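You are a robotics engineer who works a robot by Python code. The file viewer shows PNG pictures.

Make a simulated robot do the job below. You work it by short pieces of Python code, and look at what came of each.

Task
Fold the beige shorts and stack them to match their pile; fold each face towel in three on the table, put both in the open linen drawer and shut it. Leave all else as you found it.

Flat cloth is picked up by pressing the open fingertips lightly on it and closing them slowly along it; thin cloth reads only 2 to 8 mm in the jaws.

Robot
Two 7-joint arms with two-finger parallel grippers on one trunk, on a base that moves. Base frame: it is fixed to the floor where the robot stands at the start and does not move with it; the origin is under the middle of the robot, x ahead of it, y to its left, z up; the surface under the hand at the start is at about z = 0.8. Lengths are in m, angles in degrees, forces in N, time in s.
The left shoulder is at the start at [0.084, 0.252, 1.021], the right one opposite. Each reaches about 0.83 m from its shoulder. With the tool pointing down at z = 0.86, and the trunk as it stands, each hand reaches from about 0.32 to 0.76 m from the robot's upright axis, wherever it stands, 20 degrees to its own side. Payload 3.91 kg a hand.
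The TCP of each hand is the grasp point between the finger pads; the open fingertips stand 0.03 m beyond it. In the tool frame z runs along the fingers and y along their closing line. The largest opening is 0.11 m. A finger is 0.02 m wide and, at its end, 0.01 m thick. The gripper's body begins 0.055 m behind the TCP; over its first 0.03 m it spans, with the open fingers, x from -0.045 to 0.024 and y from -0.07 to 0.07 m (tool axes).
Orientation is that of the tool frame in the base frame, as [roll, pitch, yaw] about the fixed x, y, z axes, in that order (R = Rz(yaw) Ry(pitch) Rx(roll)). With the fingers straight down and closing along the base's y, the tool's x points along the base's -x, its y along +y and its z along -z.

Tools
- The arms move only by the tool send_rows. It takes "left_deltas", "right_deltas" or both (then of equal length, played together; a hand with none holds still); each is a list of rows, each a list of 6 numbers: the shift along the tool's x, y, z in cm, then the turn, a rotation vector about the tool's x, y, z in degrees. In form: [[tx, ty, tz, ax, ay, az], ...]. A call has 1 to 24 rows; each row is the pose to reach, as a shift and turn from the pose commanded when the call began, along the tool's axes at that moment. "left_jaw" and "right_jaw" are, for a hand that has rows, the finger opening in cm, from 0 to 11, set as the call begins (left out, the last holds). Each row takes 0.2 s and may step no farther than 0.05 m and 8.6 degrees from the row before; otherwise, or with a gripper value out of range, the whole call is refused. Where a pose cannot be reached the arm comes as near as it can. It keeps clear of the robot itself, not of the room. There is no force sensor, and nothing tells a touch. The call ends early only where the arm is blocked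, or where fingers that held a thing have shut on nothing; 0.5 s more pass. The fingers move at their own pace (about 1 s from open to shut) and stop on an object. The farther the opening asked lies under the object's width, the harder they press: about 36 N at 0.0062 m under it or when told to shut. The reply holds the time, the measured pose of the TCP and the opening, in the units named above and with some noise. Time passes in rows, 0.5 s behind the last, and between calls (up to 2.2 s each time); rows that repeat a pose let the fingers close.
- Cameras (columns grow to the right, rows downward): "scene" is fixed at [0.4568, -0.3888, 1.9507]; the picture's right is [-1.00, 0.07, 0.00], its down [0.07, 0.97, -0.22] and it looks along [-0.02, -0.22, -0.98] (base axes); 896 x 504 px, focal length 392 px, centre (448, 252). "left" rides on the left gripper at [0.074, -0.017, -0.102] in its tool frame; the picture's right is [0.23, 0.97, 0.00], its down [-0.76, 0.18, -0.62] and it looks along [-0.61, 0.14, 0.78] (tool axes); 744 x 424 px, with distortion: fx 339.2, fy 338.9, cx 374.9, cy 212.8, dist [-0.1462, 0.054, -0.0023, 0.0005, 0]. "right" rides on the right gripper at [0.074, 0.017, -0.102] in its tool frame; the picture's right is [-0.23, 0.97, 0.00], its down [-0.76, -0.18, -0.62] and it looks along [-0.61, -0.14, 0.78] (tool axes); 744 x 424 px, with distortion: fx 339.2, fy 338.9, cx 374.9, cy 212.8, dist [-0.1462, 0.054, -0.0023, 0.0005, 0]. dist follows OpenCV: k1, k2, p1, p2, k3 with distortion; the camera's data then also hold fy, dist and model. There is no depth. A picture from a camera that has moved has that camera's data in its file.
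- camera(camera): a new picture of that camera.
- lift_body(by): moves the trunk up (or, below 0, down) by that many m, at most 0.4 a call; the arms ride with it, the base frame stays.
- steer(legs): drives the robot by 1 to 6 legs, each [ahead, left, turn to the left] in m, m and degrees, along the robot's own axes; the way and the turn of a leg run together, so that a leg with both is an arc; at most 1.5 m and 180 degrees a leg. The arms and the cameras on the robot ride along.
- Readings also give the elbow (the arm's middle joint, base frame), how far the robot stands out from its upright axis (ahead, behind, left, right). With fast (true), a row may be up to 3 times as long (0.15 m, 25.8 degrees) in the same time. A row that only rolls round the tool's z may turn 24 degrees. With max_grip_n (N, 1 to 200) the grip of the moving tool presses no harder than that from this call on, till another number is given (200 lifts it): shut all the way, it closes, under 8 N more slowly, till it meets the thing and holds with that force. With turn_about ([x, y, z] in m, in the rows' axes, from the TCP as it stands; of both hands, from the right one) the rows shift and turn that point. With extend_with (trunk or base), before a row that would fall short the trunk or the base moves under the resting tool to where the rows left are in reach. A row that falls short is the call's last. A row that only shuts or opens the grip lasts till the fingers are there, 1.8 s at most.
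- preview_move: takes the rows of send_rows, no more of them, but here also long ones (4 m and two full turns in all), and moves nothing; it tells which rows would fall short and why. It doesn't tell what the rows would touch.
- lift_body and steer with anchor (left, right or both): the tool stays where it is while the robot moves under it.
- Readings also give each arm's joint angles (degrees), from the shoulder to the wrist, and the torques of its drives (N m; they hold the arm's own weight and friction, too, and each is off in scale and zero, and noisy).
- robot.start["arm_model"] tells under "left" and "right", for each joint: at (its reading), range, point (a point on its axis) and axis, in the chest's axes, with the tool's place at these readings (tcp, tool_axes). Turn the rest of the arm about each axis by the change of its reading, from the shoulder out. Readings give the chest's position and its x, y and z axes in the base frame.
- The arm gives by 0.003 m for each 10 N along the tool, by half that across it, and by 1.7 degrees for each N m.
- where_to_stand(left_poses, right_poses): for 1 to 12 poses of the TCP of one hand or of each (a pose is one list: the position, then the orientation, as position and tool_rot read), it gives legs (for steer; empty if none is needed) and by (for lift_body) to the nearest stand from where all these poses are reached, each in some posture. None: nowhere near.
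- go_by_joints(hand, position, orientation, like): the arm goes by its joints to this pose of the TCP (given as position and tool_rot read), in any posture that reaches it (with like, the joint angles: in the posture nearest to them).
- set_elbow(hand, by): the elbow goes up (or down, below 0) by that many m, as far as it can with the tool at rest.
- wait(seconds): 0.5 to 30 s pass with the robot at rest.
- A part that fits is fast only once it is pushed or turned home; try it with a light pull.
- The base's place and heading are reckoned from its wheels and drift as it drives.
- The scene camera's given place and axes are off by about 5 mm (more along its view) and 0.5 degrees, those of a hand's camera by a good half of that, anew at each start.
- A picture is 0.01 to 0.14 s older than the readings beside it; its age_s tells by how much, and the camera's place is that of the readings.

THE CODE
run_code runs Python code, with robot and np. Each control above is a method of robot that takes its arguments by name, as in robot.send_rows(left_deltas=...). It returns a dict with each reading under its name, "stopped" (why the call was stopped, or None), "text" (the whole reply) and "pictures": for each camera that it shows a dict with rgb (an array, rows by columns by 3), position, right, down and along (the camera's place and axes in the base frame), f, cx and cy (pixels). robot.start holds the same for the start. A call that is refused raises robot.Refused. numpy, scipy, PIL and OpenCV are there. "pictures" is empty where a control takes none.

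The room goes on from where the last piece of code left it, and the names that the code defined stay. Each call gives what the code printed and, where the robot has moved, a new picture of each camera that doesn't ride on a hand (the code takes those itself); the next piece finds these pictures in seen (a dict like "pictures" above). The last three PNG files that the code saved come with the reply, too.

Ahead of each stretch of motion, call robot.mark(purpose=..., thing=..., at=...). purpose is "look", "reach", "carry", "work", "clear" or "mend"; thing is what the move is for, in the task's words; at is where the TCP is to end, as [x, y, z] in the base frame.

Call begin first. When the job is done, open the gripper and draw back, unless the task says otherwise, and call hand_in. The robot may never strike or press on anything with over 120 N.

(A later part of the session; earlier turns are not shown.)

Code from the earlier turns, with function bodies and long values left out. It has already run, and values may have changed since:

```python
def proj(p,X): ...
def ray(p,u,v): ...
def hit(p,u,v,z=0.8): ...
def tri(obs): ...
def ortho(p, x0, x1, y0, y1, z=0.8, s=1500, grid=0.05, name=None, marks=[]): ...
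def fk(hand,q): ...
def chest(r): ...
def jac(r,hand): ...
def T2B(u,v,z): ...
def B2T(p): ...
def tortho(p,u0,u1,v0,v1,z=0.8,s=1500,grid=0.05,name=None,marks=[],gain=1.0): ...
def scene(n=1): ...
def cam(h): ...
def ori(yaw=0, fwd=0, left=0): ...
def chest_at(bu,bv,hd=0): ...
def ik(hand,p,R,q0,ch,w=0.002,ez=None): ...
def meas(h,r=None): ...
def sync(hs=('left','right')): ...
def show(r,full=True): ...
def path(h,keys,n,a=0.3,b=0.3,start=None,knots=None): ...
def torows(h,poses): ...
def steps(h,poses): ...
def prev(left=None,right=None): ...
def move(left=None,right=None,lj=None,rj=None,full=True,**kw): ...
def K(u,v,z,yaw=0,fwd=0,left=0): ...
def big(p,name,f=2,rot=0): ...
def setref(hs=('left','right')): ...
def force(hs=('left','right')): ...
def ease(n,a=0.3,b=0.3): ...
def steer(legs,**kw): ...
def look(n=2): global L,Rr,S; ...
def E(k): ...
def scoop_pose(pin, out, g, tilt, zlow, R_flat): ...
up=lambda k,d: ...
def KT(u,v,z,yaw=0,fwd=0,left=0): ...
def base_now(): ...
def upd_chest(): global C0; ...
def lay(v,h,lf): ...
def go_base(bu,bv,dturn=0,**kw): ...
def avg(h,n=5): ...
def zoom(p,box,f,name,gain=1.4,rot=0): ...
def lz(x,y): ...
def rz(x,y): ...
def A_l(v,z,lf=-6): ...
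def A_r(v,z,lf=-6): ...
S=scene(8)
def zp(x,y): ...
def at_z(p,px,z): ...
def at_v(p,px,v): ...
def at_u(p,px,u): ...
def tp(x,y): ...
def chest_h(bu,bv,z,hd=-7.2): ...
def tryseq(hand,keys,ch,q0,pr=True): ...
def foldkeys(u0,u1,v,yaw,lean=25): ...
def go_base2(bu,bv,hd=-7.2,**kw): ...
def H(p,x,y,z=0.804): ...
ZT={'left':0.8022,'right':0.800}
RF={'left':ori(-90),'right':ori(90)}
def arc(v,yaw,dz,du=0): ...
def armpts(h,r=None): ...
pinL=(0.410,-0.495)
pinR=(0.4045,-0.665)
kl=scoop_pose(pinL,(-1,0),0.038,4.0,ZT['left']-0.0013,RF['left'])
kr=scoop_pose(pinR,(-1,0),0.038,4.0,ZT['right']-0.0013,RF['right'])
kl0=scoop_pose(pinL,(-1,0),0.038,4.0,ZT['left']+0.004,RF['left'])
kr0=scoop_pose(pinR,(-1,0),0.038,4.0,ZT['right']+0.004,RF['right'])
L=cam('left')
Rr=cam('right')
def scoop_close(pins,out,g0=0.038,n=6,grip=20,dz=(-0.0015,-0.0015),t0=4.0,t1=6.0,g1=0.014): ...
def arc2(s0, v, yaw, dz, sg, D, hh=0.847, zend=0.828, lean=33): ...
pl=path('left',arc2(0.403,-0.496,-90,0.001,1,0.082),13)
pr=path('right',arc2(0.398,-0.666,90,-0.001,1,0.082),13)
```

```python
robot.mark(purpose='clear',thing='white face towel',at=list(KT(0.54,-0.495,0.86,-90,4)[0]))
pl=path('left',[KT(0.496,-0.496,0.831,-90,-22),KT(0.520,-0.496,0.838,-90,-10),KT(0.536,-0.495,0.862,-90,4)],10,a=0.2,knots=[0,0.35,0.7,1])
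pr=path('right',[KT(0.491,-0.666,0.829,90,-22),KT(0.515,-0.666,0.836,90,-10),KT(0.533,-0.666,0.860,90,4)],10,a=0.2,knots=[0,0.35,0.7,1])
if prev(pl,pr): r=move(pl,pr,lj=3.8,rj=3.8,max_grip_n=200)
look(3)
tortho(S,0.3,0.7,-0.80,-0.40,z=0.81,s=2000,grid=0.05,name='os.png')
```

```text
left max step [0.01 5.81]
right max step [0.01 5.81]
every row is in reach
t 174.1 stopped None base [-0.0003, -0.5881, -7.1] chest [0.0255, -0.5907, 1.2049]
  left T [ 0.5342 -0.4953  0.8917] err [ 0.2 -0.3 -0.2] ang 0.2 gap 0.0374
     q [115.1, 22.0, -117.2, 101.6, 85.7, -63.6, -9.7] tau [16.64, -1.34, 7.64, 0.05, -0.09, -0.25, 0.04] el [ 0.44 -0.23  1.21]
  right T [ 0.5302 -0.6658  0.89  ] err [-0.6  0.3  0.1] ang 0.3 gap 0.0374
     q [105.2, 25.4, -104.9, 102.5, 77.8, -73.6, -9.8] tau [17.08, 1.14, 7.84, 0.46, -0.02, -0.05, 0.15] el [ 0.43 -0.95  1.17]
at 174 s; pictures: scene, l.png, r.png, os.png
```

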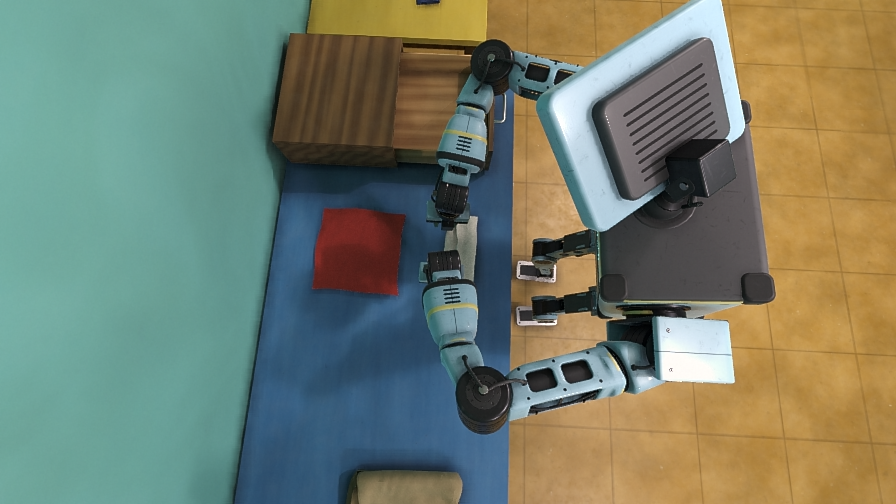

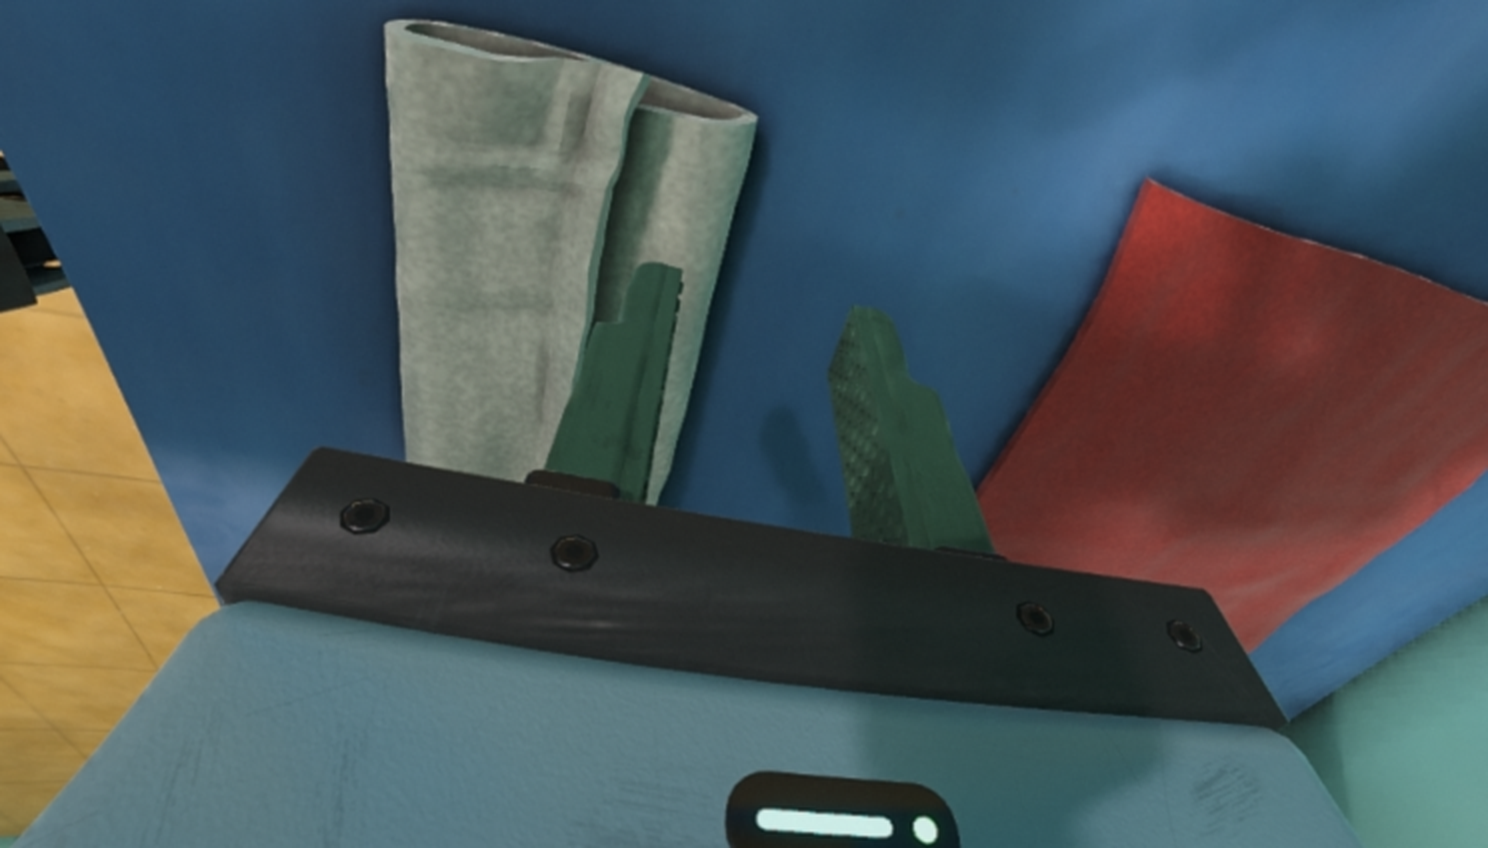

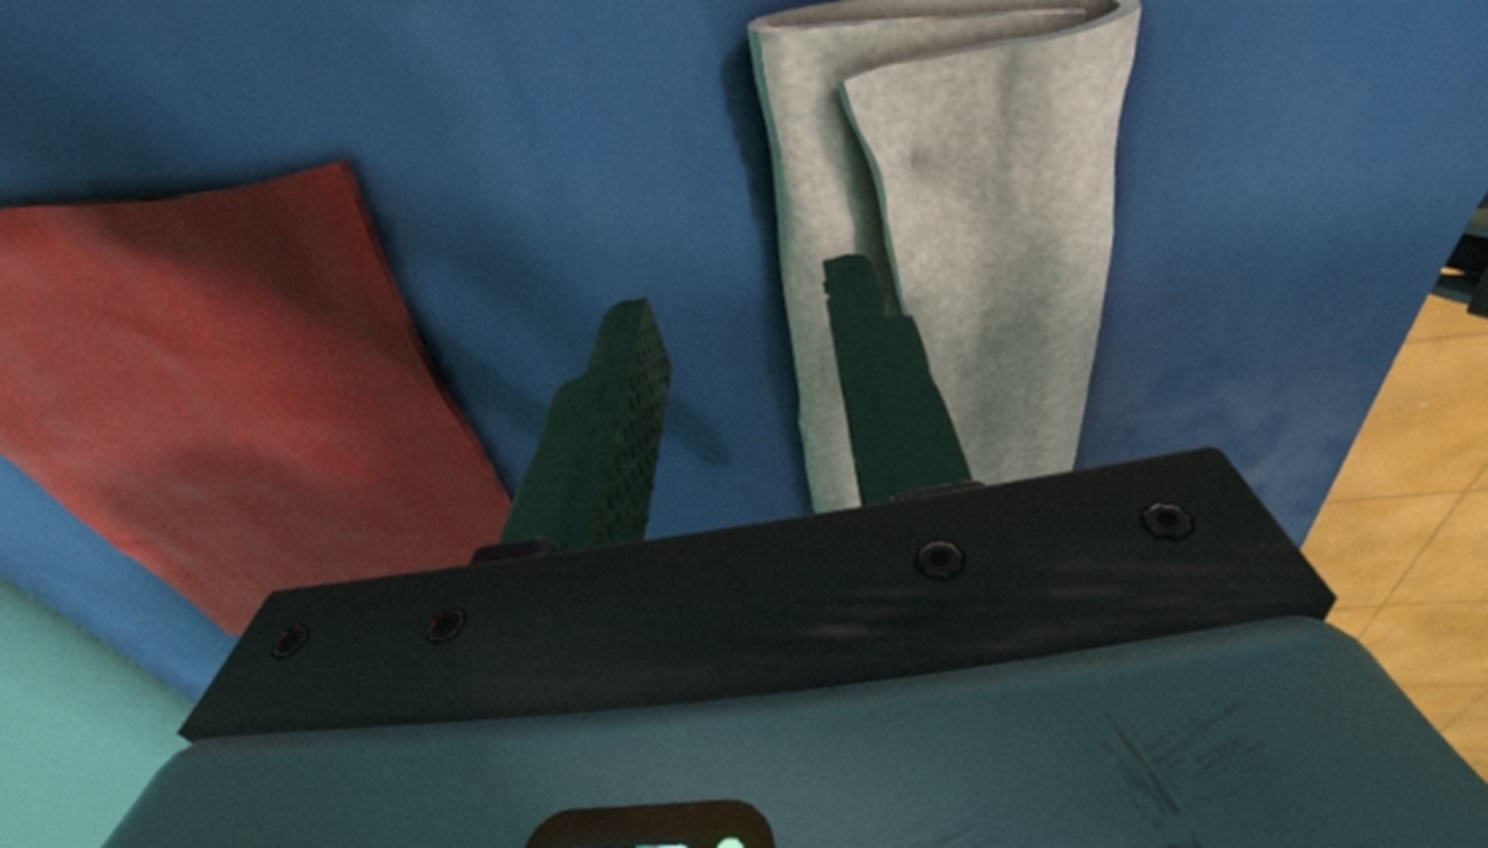

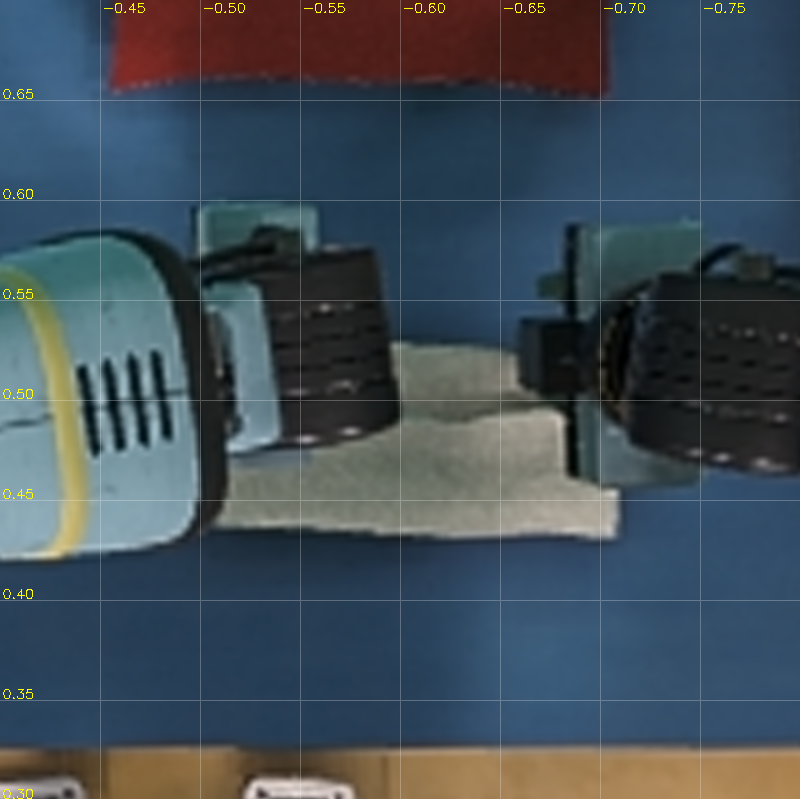

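```python
print('L near fold',[H(L,x,y,0.812)[:2] for x,y in [(385,22),(393,200),(403,450)]])
print('L flap edge',[H(L,x,y,0.818)[:2] for x,y in [(648,78),(612,190),(598,280),(575,375)]])
print('L far fold',[H(L,x,y,0.81)[:2] for x,y in [(757,117),(715,275),(660,495)]])
print('R near fold',[H(Rr,x,y,0.81)[:2] for x,y in [(1140,8),(1115,190),(1075,465)]])
print('R flap edge',[H(Rr,x,y,0.816)[:2] for x,y in [(840,84),(876,185),(900,310)]])
print('R far fold',[H(Rr,x,y,0.808)[:2] for x,y in [(749,25),(775,180),(812,510)]])
zoom(L,(180,0,400,130),7,'zl.png',gain=1.3); zoom(Rr,(360,0,590,130),7,'zr.png',gain=1.3)
```

```text
L near fold [array([ 0.4427, -0.4596]), array([ 0.442 , -0.5044]), array([ 0.4378, -0.5973])]
L flap edge [array([ 0.5061, -0.4595]), array([ 0.5011, -0.4888]), array([ 0.5003, -0.5156]), array([ 0.4964, -0.5496])]
L far fold [array([ 0.5349, -0.4649]), array([ 0.5335, -0.5118]), array([ 0.5311, -0.6054])]
R near fold [array([ 0.4325, -0.7043]), array([ 0.4354, -0.66  ]), array([ 0.4403, -0.5583])]
R flap edge [array([ 0.5044, -0.7016]), array([ 0.4993, -0.6749]), array([ 0.497 , -0.6364])]
R far fold [array([ 0.5237, -0.7181]), array([ 0.5257, -0.6786]), array([ 0.5383, -0.5493])]
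at 174 s; pictures: zl.png, zr.png
```

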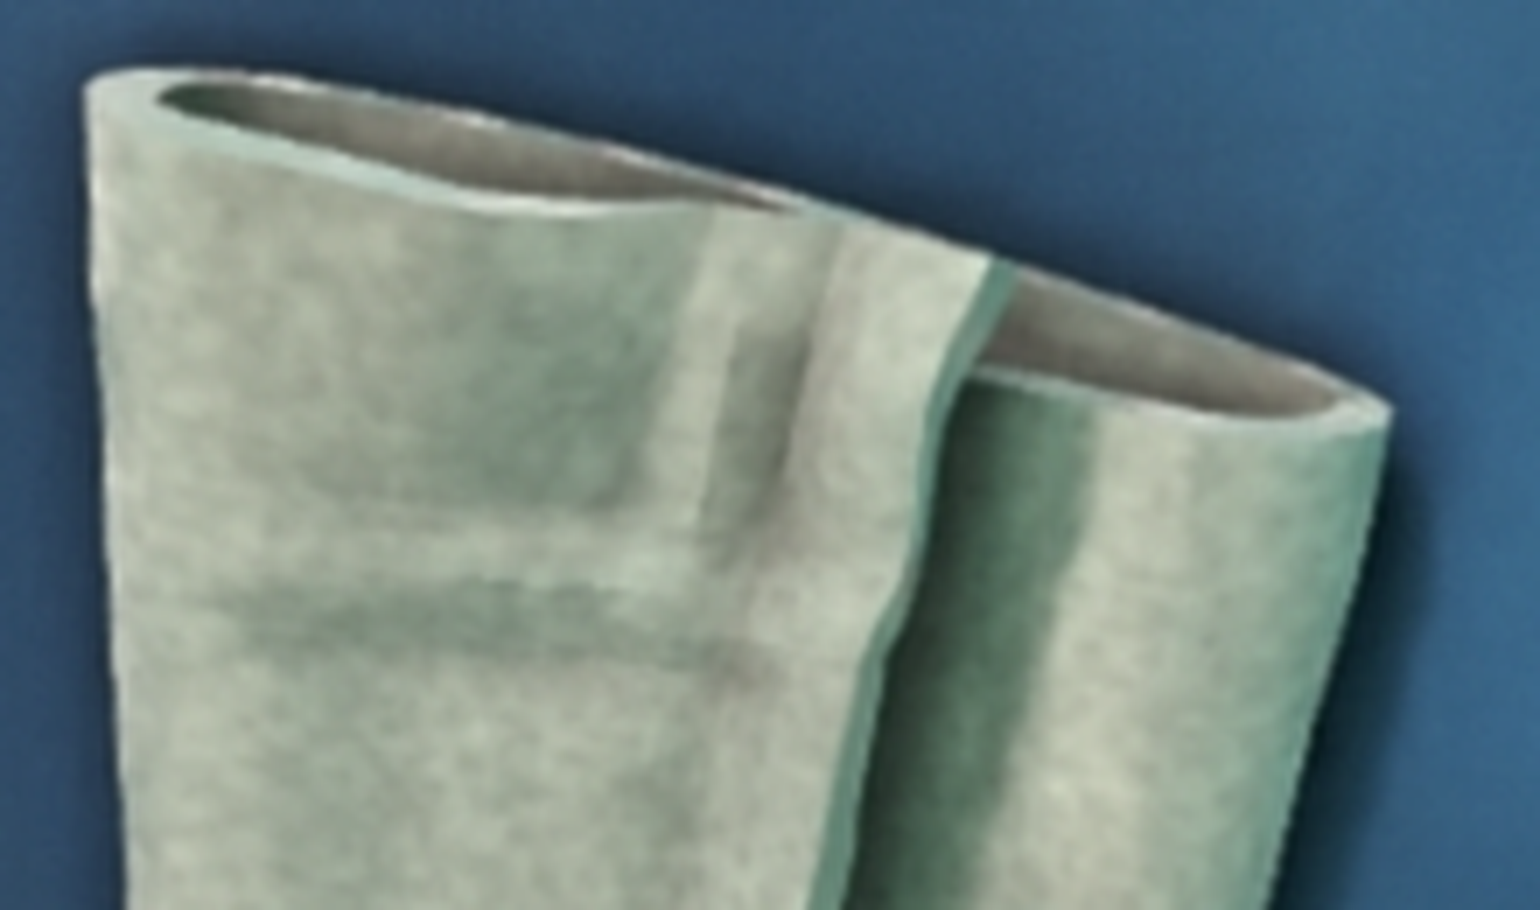

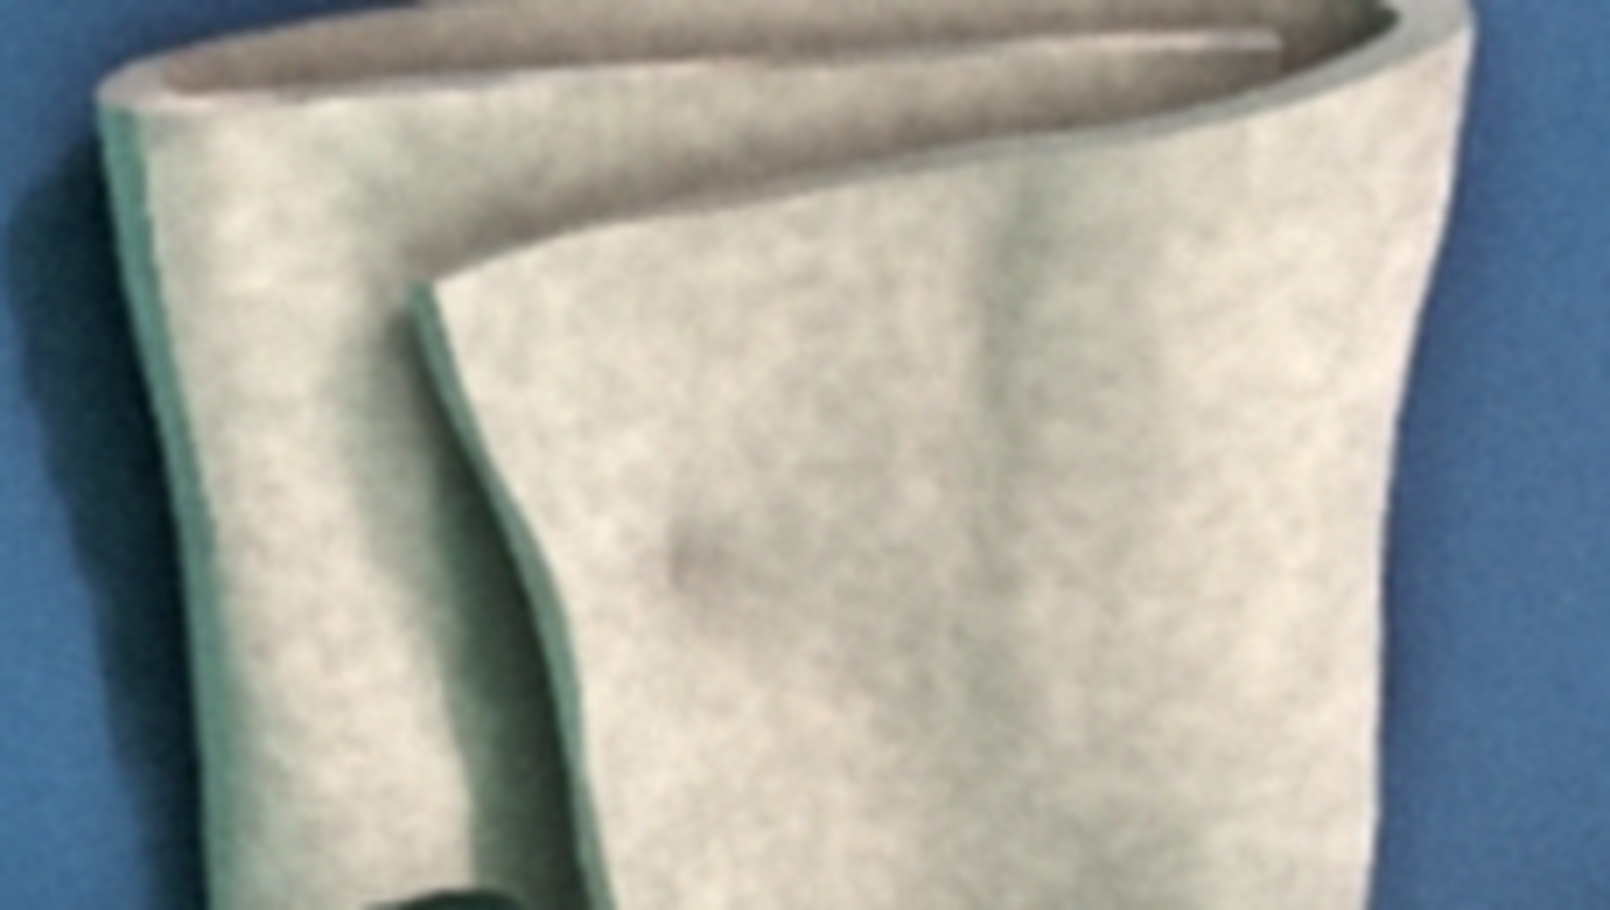

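```python
pinL=(0.478,-0.497); pinR=(0.474,-0.666)
def fence(h,pin,g,hin,tilt=7): return scoop_pose(pin,(1,0),g,tilt,ZT[h]+hin-(g+0.006)*np.sin(np.radians(tilt)),RF[h])
kl=fence('left',pinL,0.057,0.0115); kr=fence('right',pinR,0.057,0.0115)
robot.mark(purpose='mend',thing='top flap of the white face towel',at=list(kl[0]))
pl=path('left',[fence('left',pinL,0.057,0.028,6),kl],7); pr=path('right',[fence('right',pinR,0.057,0.028,6),kr],7)
setref()
if prev(pl,pr): r=move(pl,pr,lj=5.7,rj=5.7); force()
L=cam('left');Rr=cam('right');big(L,'l.png');big(Rr,'r.png')
```

```text
left max step [0.012 2.58 ]
right max step [0.012 2.577]
every row is in reach
t 176.0 stopped None base [-0.0003, -0.5881, -7.1] chest [0.0253, -0.5906, 1.2051]
  left T [ 0.5096 -0.4969  0.8401] err [-0.3  0.1  0.1] ang 0.1 gap 0.0564
     q [108.2, 19.8, -117.8, 94.6, 93.4, -63.9, -17.3] tau [16.43, -1.62, 6.95, 0.08, -0.11, 0.01, 0.13] el [ 0.44 -0.24  1.18]
  right T [ 0.5056 -0.6654  0.8383] err [-0.3  0.7  0.5] ang 0.2 gap 0.0564
     q [99.2, 23.2, -106.0, 95.5, 84.7, -72.9, -16.1] tau [16.56, 0.62, 7.15, 1.18, 0.18, -0.06, 0.1] el [ 0.43 -0.94  1.13]
force on tool {'left': array([-0.4,  0.8,  1.8]), 'right': array([ 1.4, -0.3,  0.6])}
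at 176 s; pictures: scene, l.png, r.png
```

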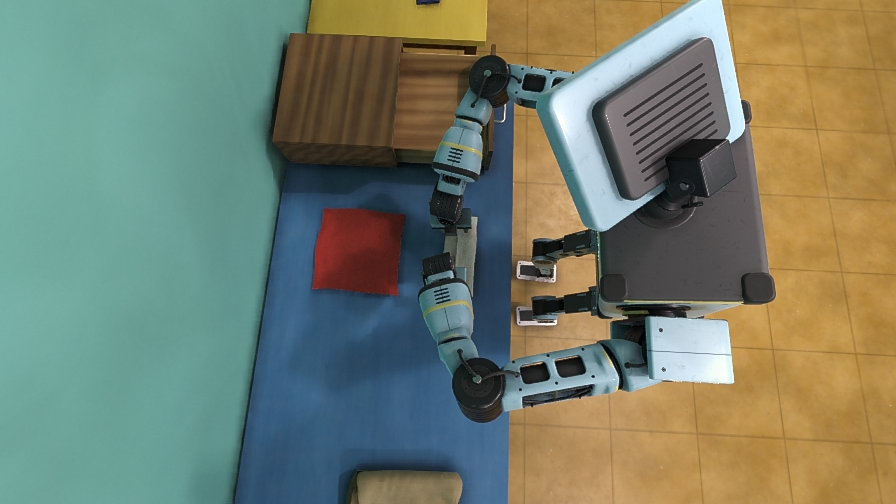

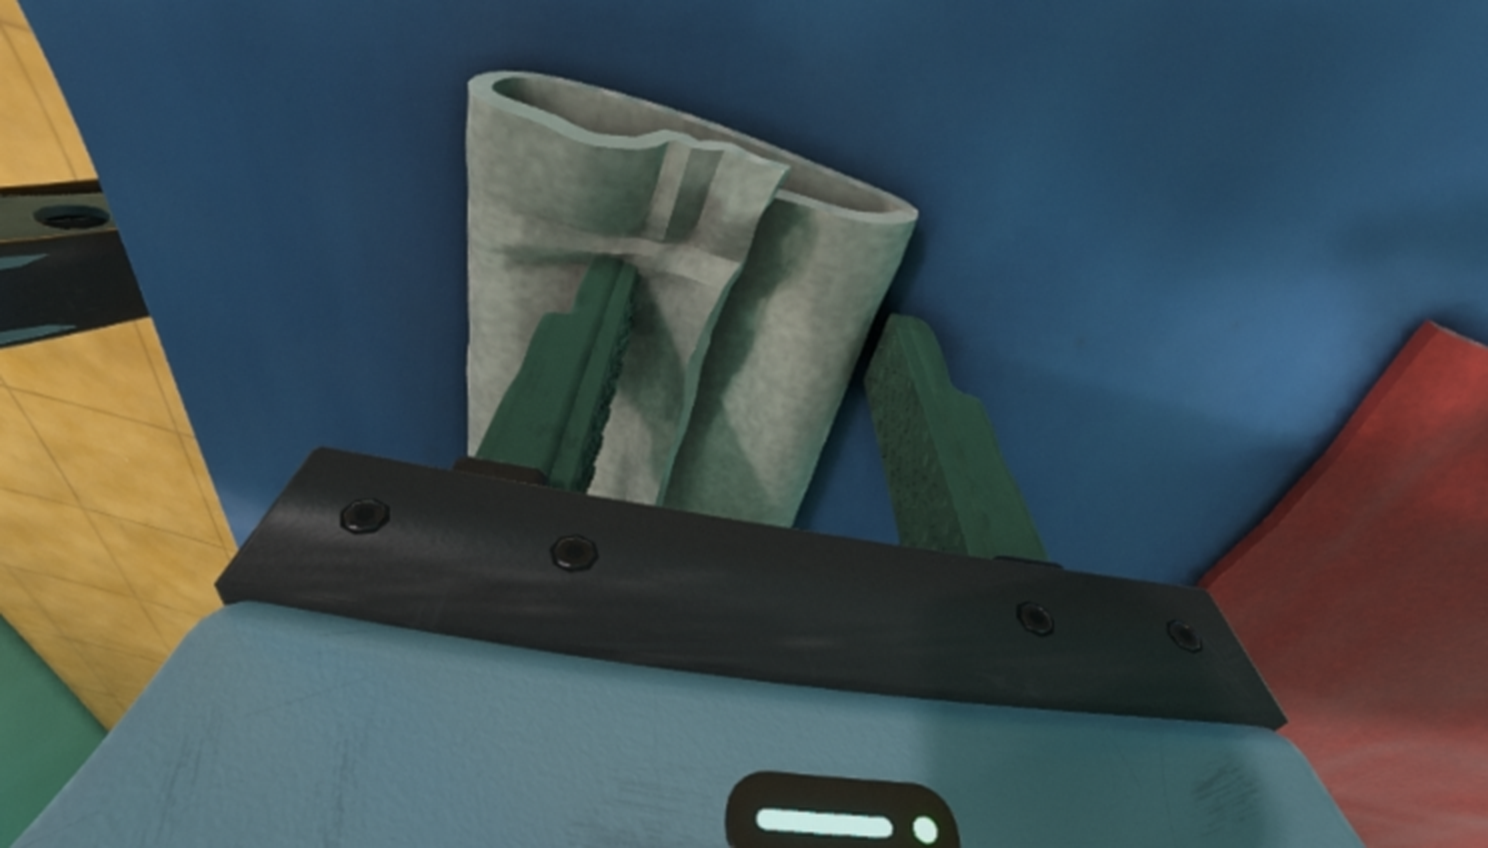

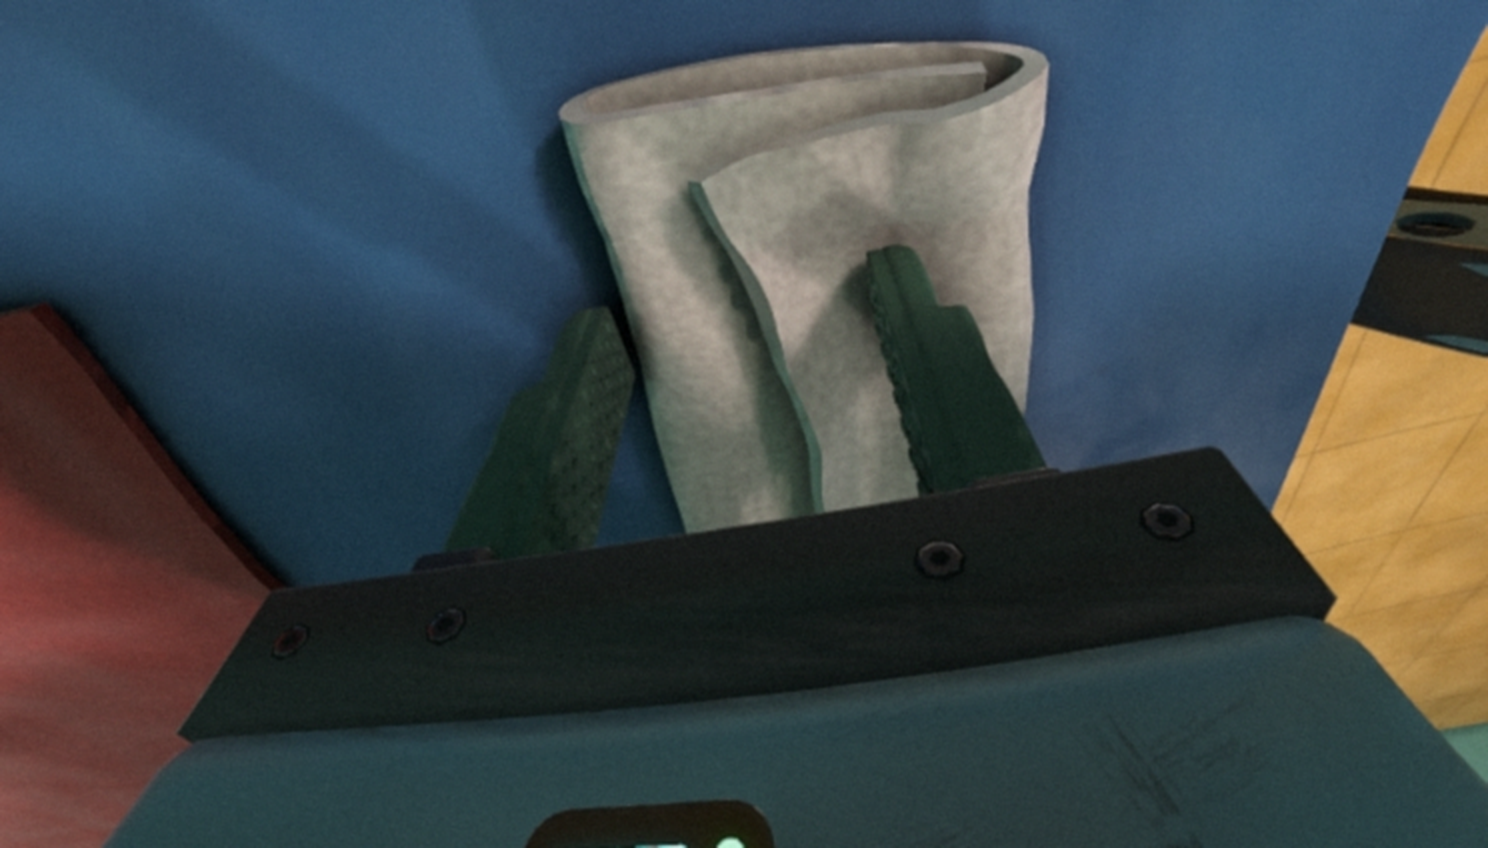

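```python
ss=np.arange(1,6)/5
pl=[fence('left',(pinL[0]+0.0185*s,pinL[1]),0.057-0.019*s,0.0112) for s in ss]
pr=[fence('right',(pinR[0]+0.0175*s,pinR[1]),0.057-0.019*s,0.0112) for s in ss]
r=move(pl,pr,lj=3.8,rj=3.8,max_grip_n=14); force()
L=cam('left');Rr=cam('right');big(L,'l.png');big(Rr,'r.png')
```

```text
t 177.3 stopped None base [-0.0003, -0.5881, -7.1] chest [0.0253, -0.5907, 1.205]
  left T [ 0.5188 -0.4965  0.8414] err [-0.1  0.5  0.5] ang 0.1 gap 0.0357
     q [107.9, 19.5, -117.2, 92.5, 94.3, -64.5, -19.2] tau [16.42, -1.2, 7.14, 0.17, 0.08, -0.26, 0.0] el [ 0.44 -0.24  1.17]
  right T [ 0.5135 -0.666   0.8391] err [-0.5  0.1  0.4] ang 0.2 gap 0.0371
     q [99.2, 22.8, -105.5, 93.6, 85.7, -73.3, -17.9] tau [17.18, 0.56, 7.31, 1.15, -0.05, -0.06, 0.14] el [ 0.43 -0.94  1.13]
force on tool {'left': array([ 0.7, -0.2,  0.3]), 'right': array([ 0.5, -0.3,  0.1])}
at 177 s; pictures: scene, l.png, r.png
```

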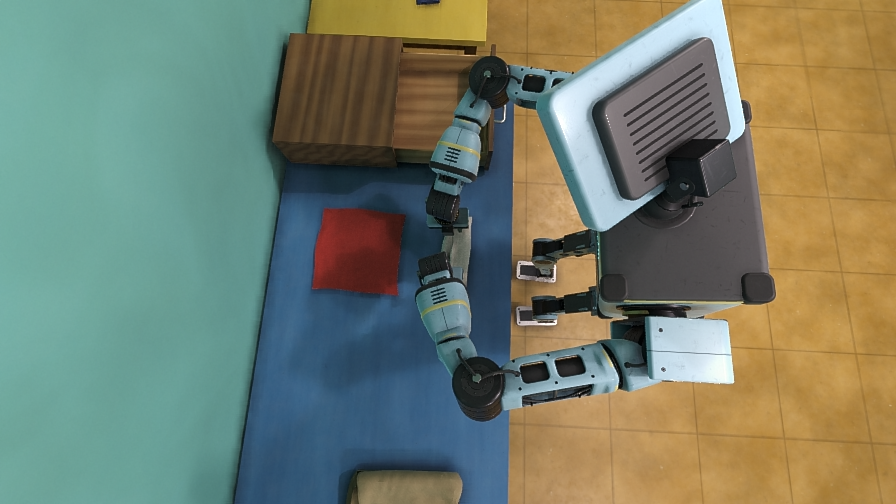

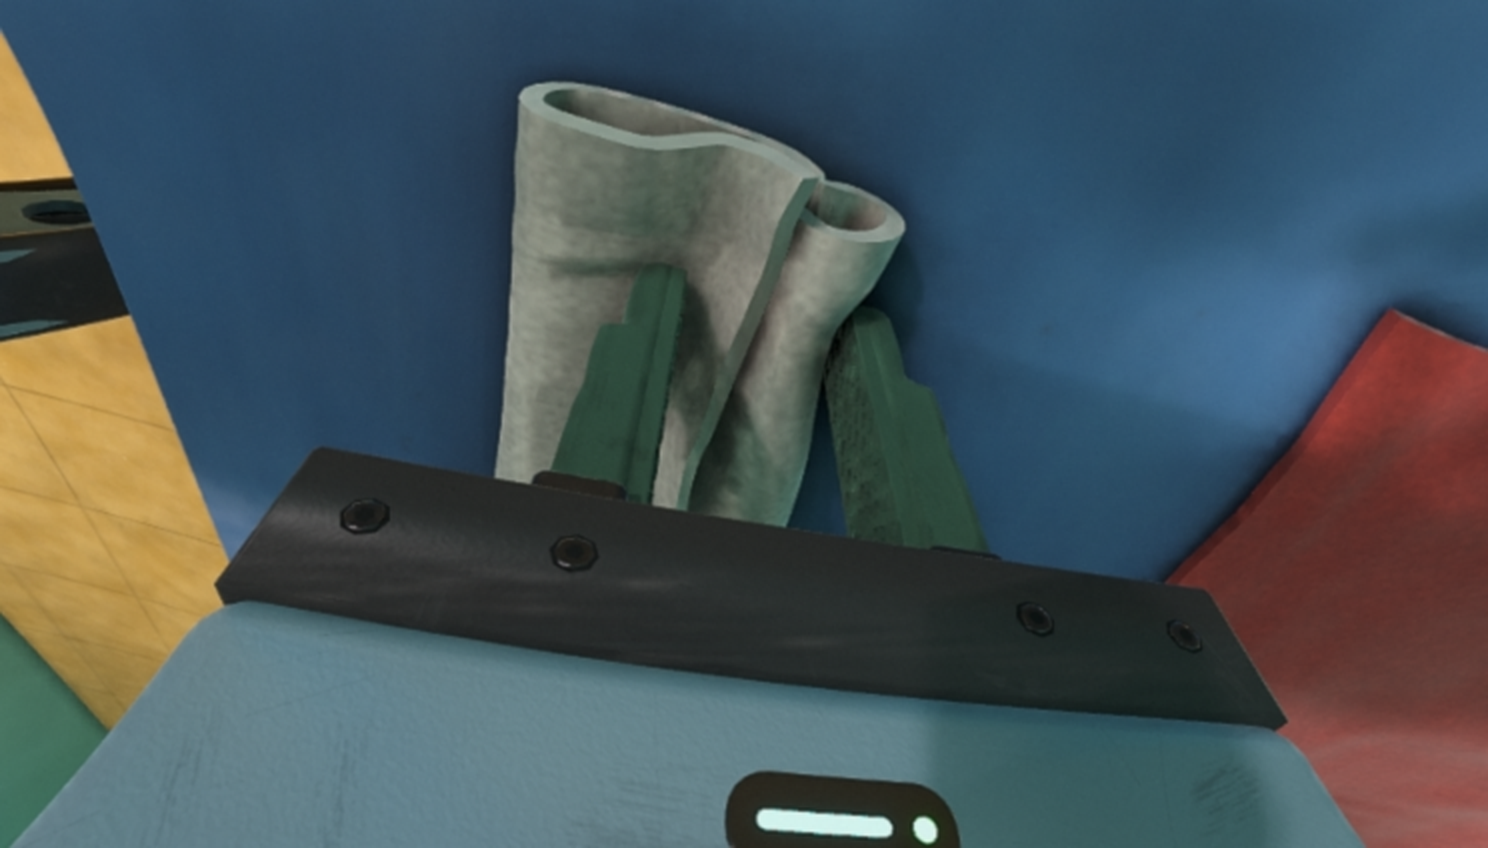

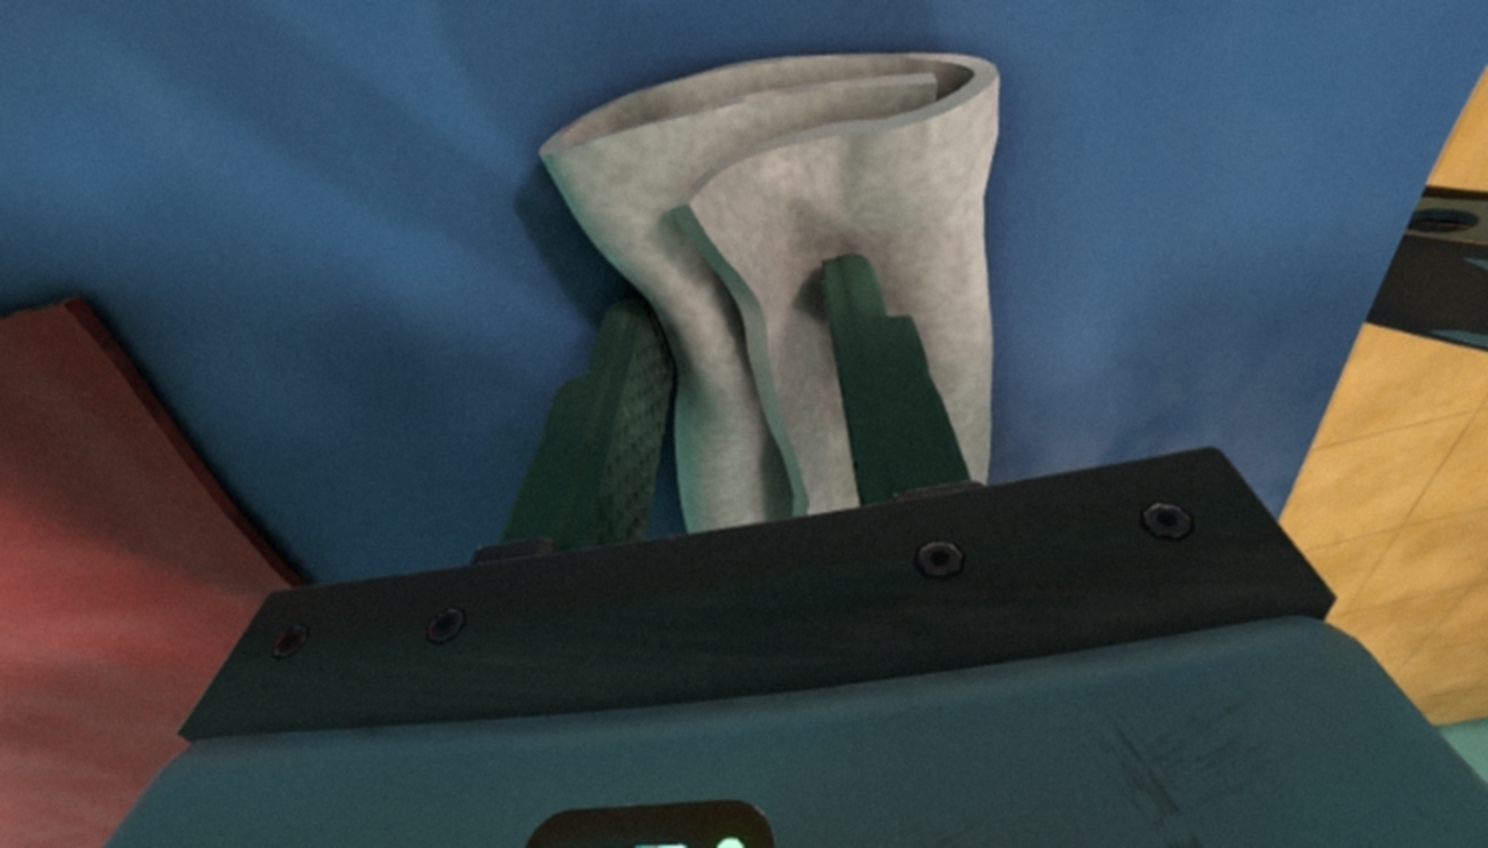

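```python
pl=[fence('left',(0.4965,pinL[1]),g,hin) for g,hin in [(0.055,0.0125),(0.06,0.0135),(0.06,0.021),(0.06,0.034),(0.06,0.042)]]
pr=[fence('right',(0.4915,pinR[1]),g,hin) for g,hin in [(0.055,0.0125),(0.06,0.0135),(0.06,0.021),(0.06,0.034),(0.06,0.042)]]
r=move(pl,pr,lj=6.0,rj=6.0,max_grip_n=30)
look(3)
tortho(S,0.3,0.7,-0.80,-0.40,z=0.81,s=2000,grid=0.05,name='os.png')
```

```text
t 178.8 stopped None base [-0.0003, -0.5881, -7.1] chest [0.0251, -0.5907, 1.2062]
  left T [ 0.5299 -0.4968  0.8698] err [ 0.   0.2 -0.5] ang 0.1 gap 0.0598
     q [109.8, 20.1, -114.9, 92.1, 96.6, -67.5, -20.9] tau [17.78, -1.47, 7.89, 0.49, 0.21, -0.32, -0.03] el [ 0.44 -0.24  1.19]
  right T [ 0.5249 -0.6659  0.8674] err [-0.   0.1 -0.7] ang 0.2 gap 0.0602
     q [101.9, 22.9, -104.5, 93.2, 88.7, -75.2, -19.2] tau [17.87, 0.97, 8.01, 0.84, 0.26, -0.2, 0.12] el [ 0.43 -0.94  1.15]
at 179 s; pictures: scene, l.png, r.png, os.png
```

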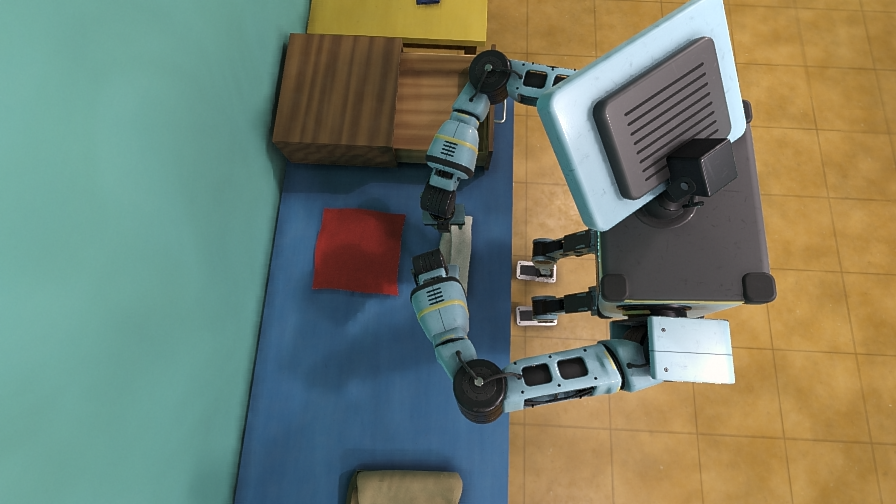

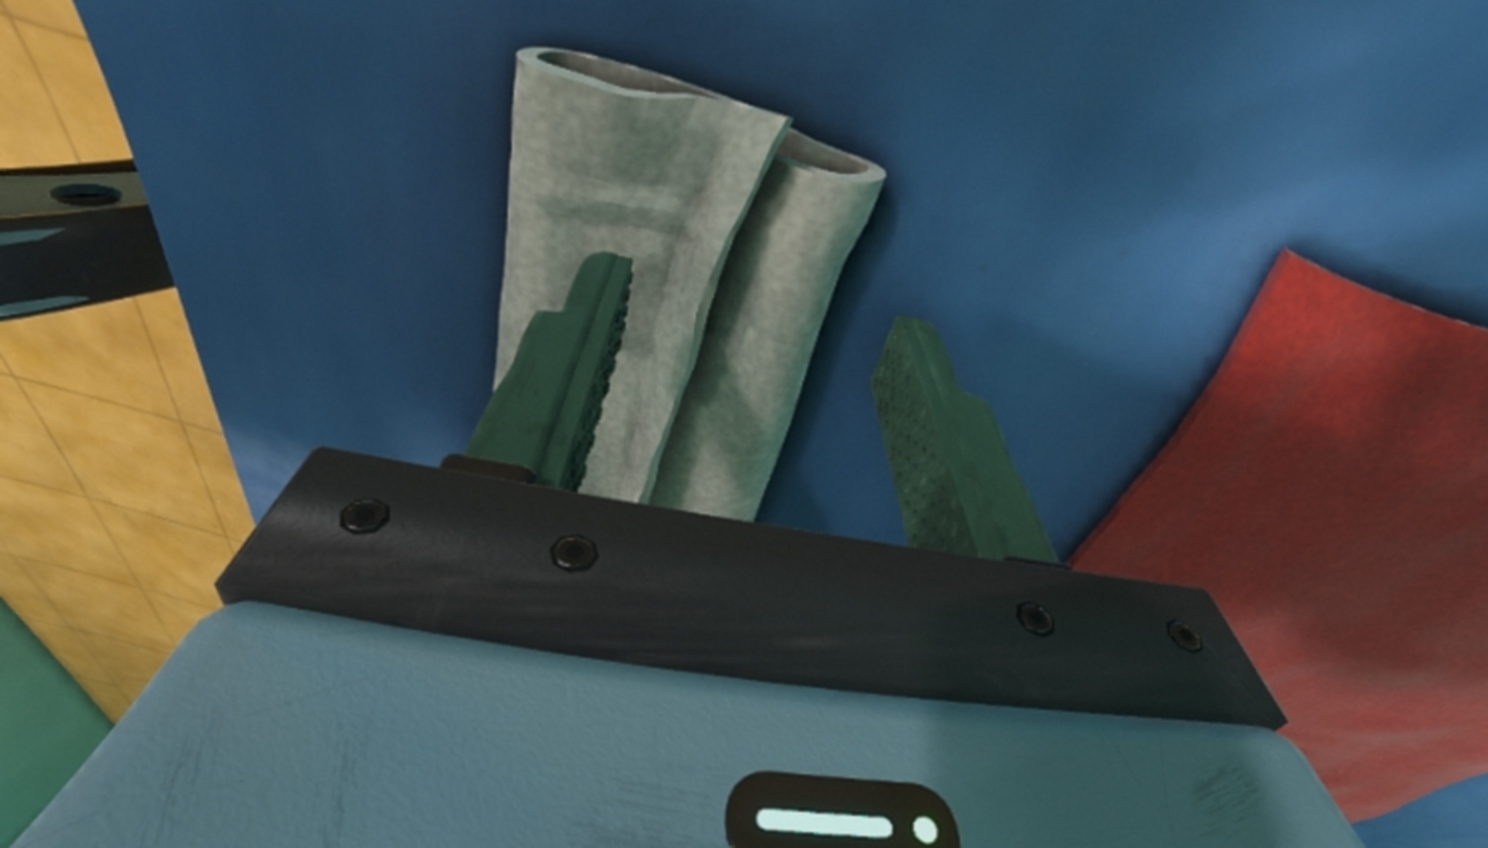

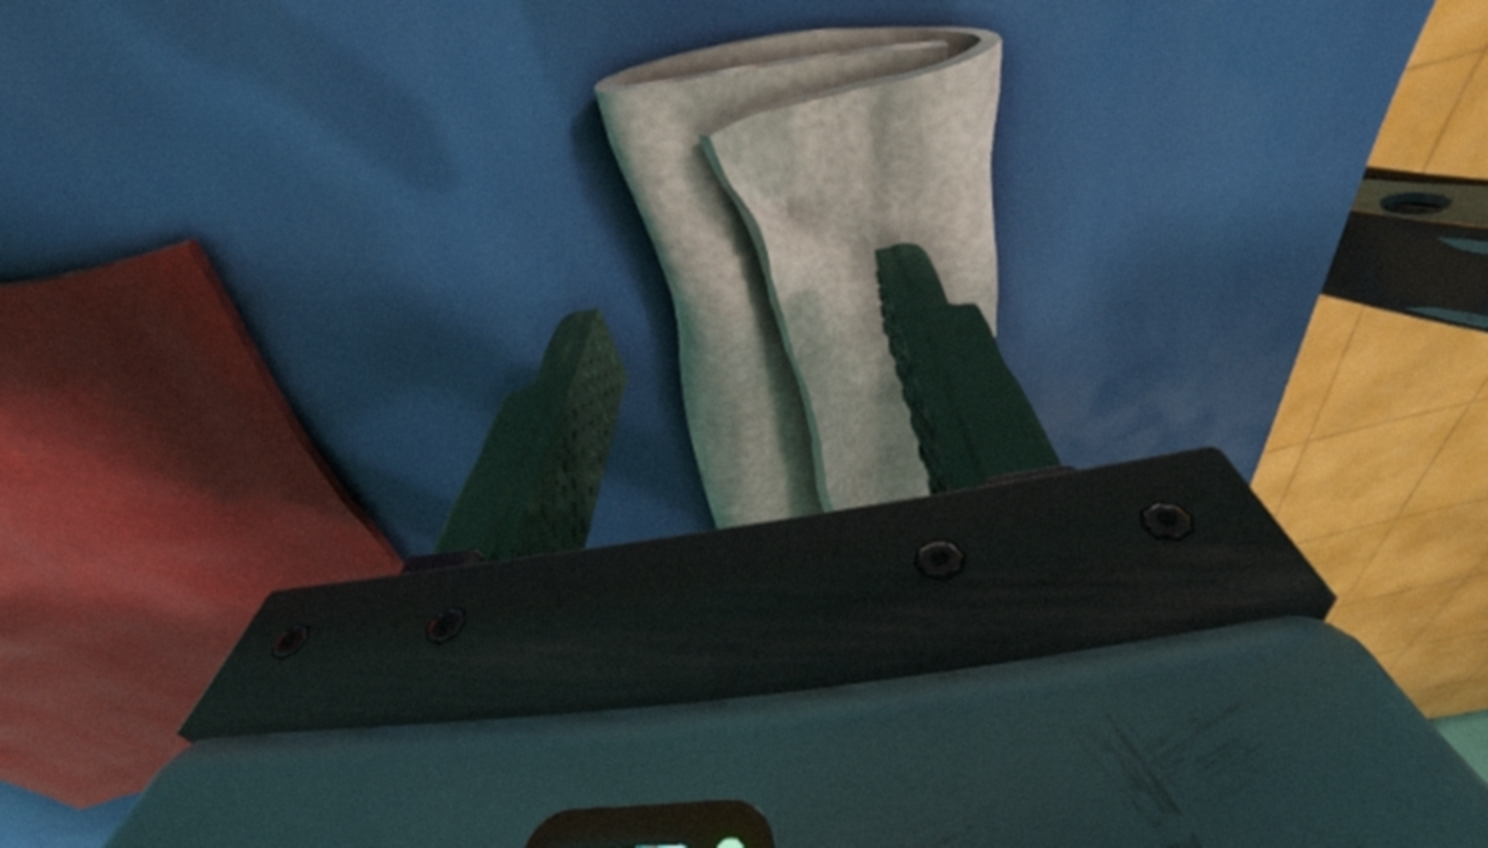

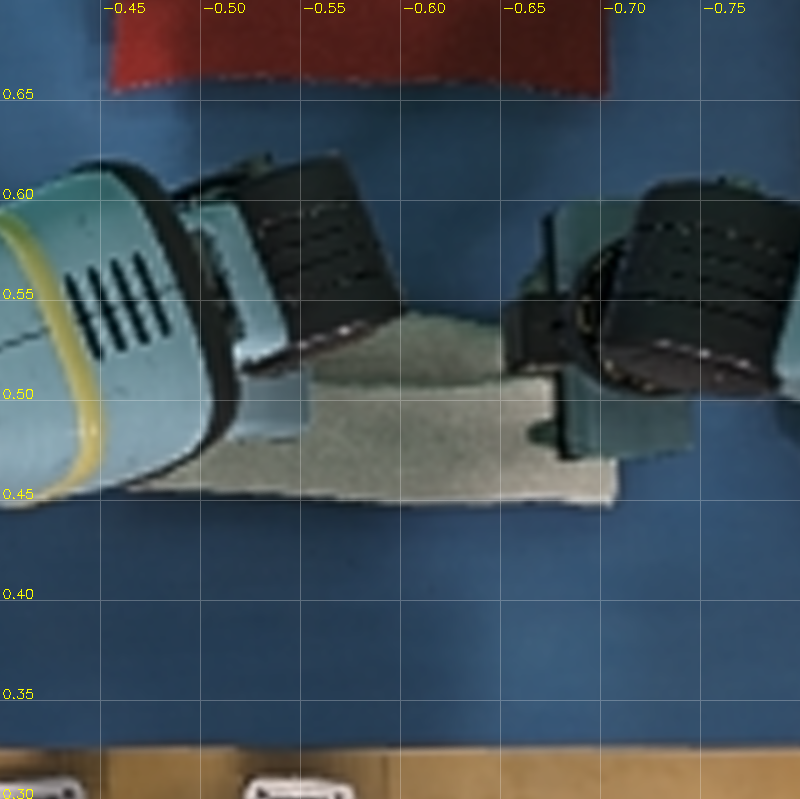

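```python
print('L near fold',[H(L,x,y,0.812)[:2] for x,y in [(515,55),(507,220),(495,380)]])
print('L flap edge',[H(L,x,y,0.82)[:2] for x,y in [(792,122),(738,225),(712,290),(693,360),(648,500)]])
print('L far fold',[H(L,x,y,0.81)[:2] for x,y in [(885,175),(833,285),(757,515)]])
print('R near fold',[H(Rr,x,y,0.81)[:2] for x,y in [(1002,40),(993,200),(997,330)]])
print('R flap edge',[H(Rr,x,y,0.818)[:2] for x,y in [(702,140),(748,222),(772,300),(795,380),(820,510)]])
print('R far fold',[H(Rr,x,y,0.808)[:2] for x,y in [(596,92),(668,280),(718,525)]])
```

```text
L near fold [array([ 0.4588, -0.4609]), array([ 0.4585, -0.502 ]), array([ 0.4558, -0.5553])]
L flap edge [array([ 0.5245, -0.4583]), array([ 0.5184, -0.4844]), array([ 0.5158, -0.5027]), array([ 0.5149, -0.5244]), array([ 0.5103, -0.5805])]
L far fold [array([ 0.5488, -0.4664]), array([ 0.5454, -0.4972]), array([ 0.5462, -0.5846])]
R near fold [array([ 0.4482, -0.7049]), array([ 0.452 , -0.6669]), array([ 0.4518, -0.627 ])]
R flap edge [array([ 0.5203, -0.7019]), array([ 0.515 , -0.6808]), array([ 0.5138, -0.6593]), array([ 0.5129, -0.6337]), array([ 0.5146, -0.582 ])]
R far fold [array([ 0.5403, -0.716 ]), array([ 0.5383, -0.6675]), array([ 0.5491, -0.577 ])]
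at 179 s; pictures: none, as the robot has not moved
```

```python
kl=KT(0.5025,-0.497,ZT['left']+0.012,-90,3); kr=KT(0.502,-0.666,ZT['right']+0.012,90,3)
robot.mark(purpose='mend',thing='top flap of the white face towel',at=list(kl[0]))
pl=path('left',[KT(0.506,-0.497,0.836,-90,1),kl],7,a=0.6); pr=path('right',[KT(0.505,-0.666,0.834,90,1),kr],7,a=0.6)
if prev(pl,pr): r=move(pl,pr,lj=3.2,rj=3.2,max_grip_n=200); force()
L=cam('left');Rr=cam('right');big(L,'l.png');big(Rr,'r.png')
```

```text
left max step [0.014 2.608]
right max step [0.014 2.647]
every row is in reach
t 180.7 stopped None base [-0.0003, -0.5881, -7.1] chest [0.0253, -0.5911, 1.2052]
  left T [ 0.5007 -0.4968  0.8448] err [-0.2  0.3  0.6] ang 0.1 gap 0.0316
     q [111.1, 20.7, -121.1, 104.3, 79.6, -60.0, -3.2] tau [14.98, -0.86, 6.44, 0.73, 0.05, -0.17, -0.04] el [ 0.44 -0.24  1.19]
  right T [ 0.5003 -0.6655  0.842 ] err [-0.1  0.5  0. ] ang 0.2 gap 0.032
     q [100.9, 24.7, -108.7, 104.1, 73.1, -70.4, -5.6] tau [15.48, 0.49, 6.89, 1.28, 0.18, -0.11, 0.03] el [ 0.43 -0.95  1.14]
force on tool {'left': array([ 0.9, -0.1,  3.5]), 'right': array([ 1.7, -0.3,  2.4])}
at 181 s; pictures: scene, l.png, r.png
```

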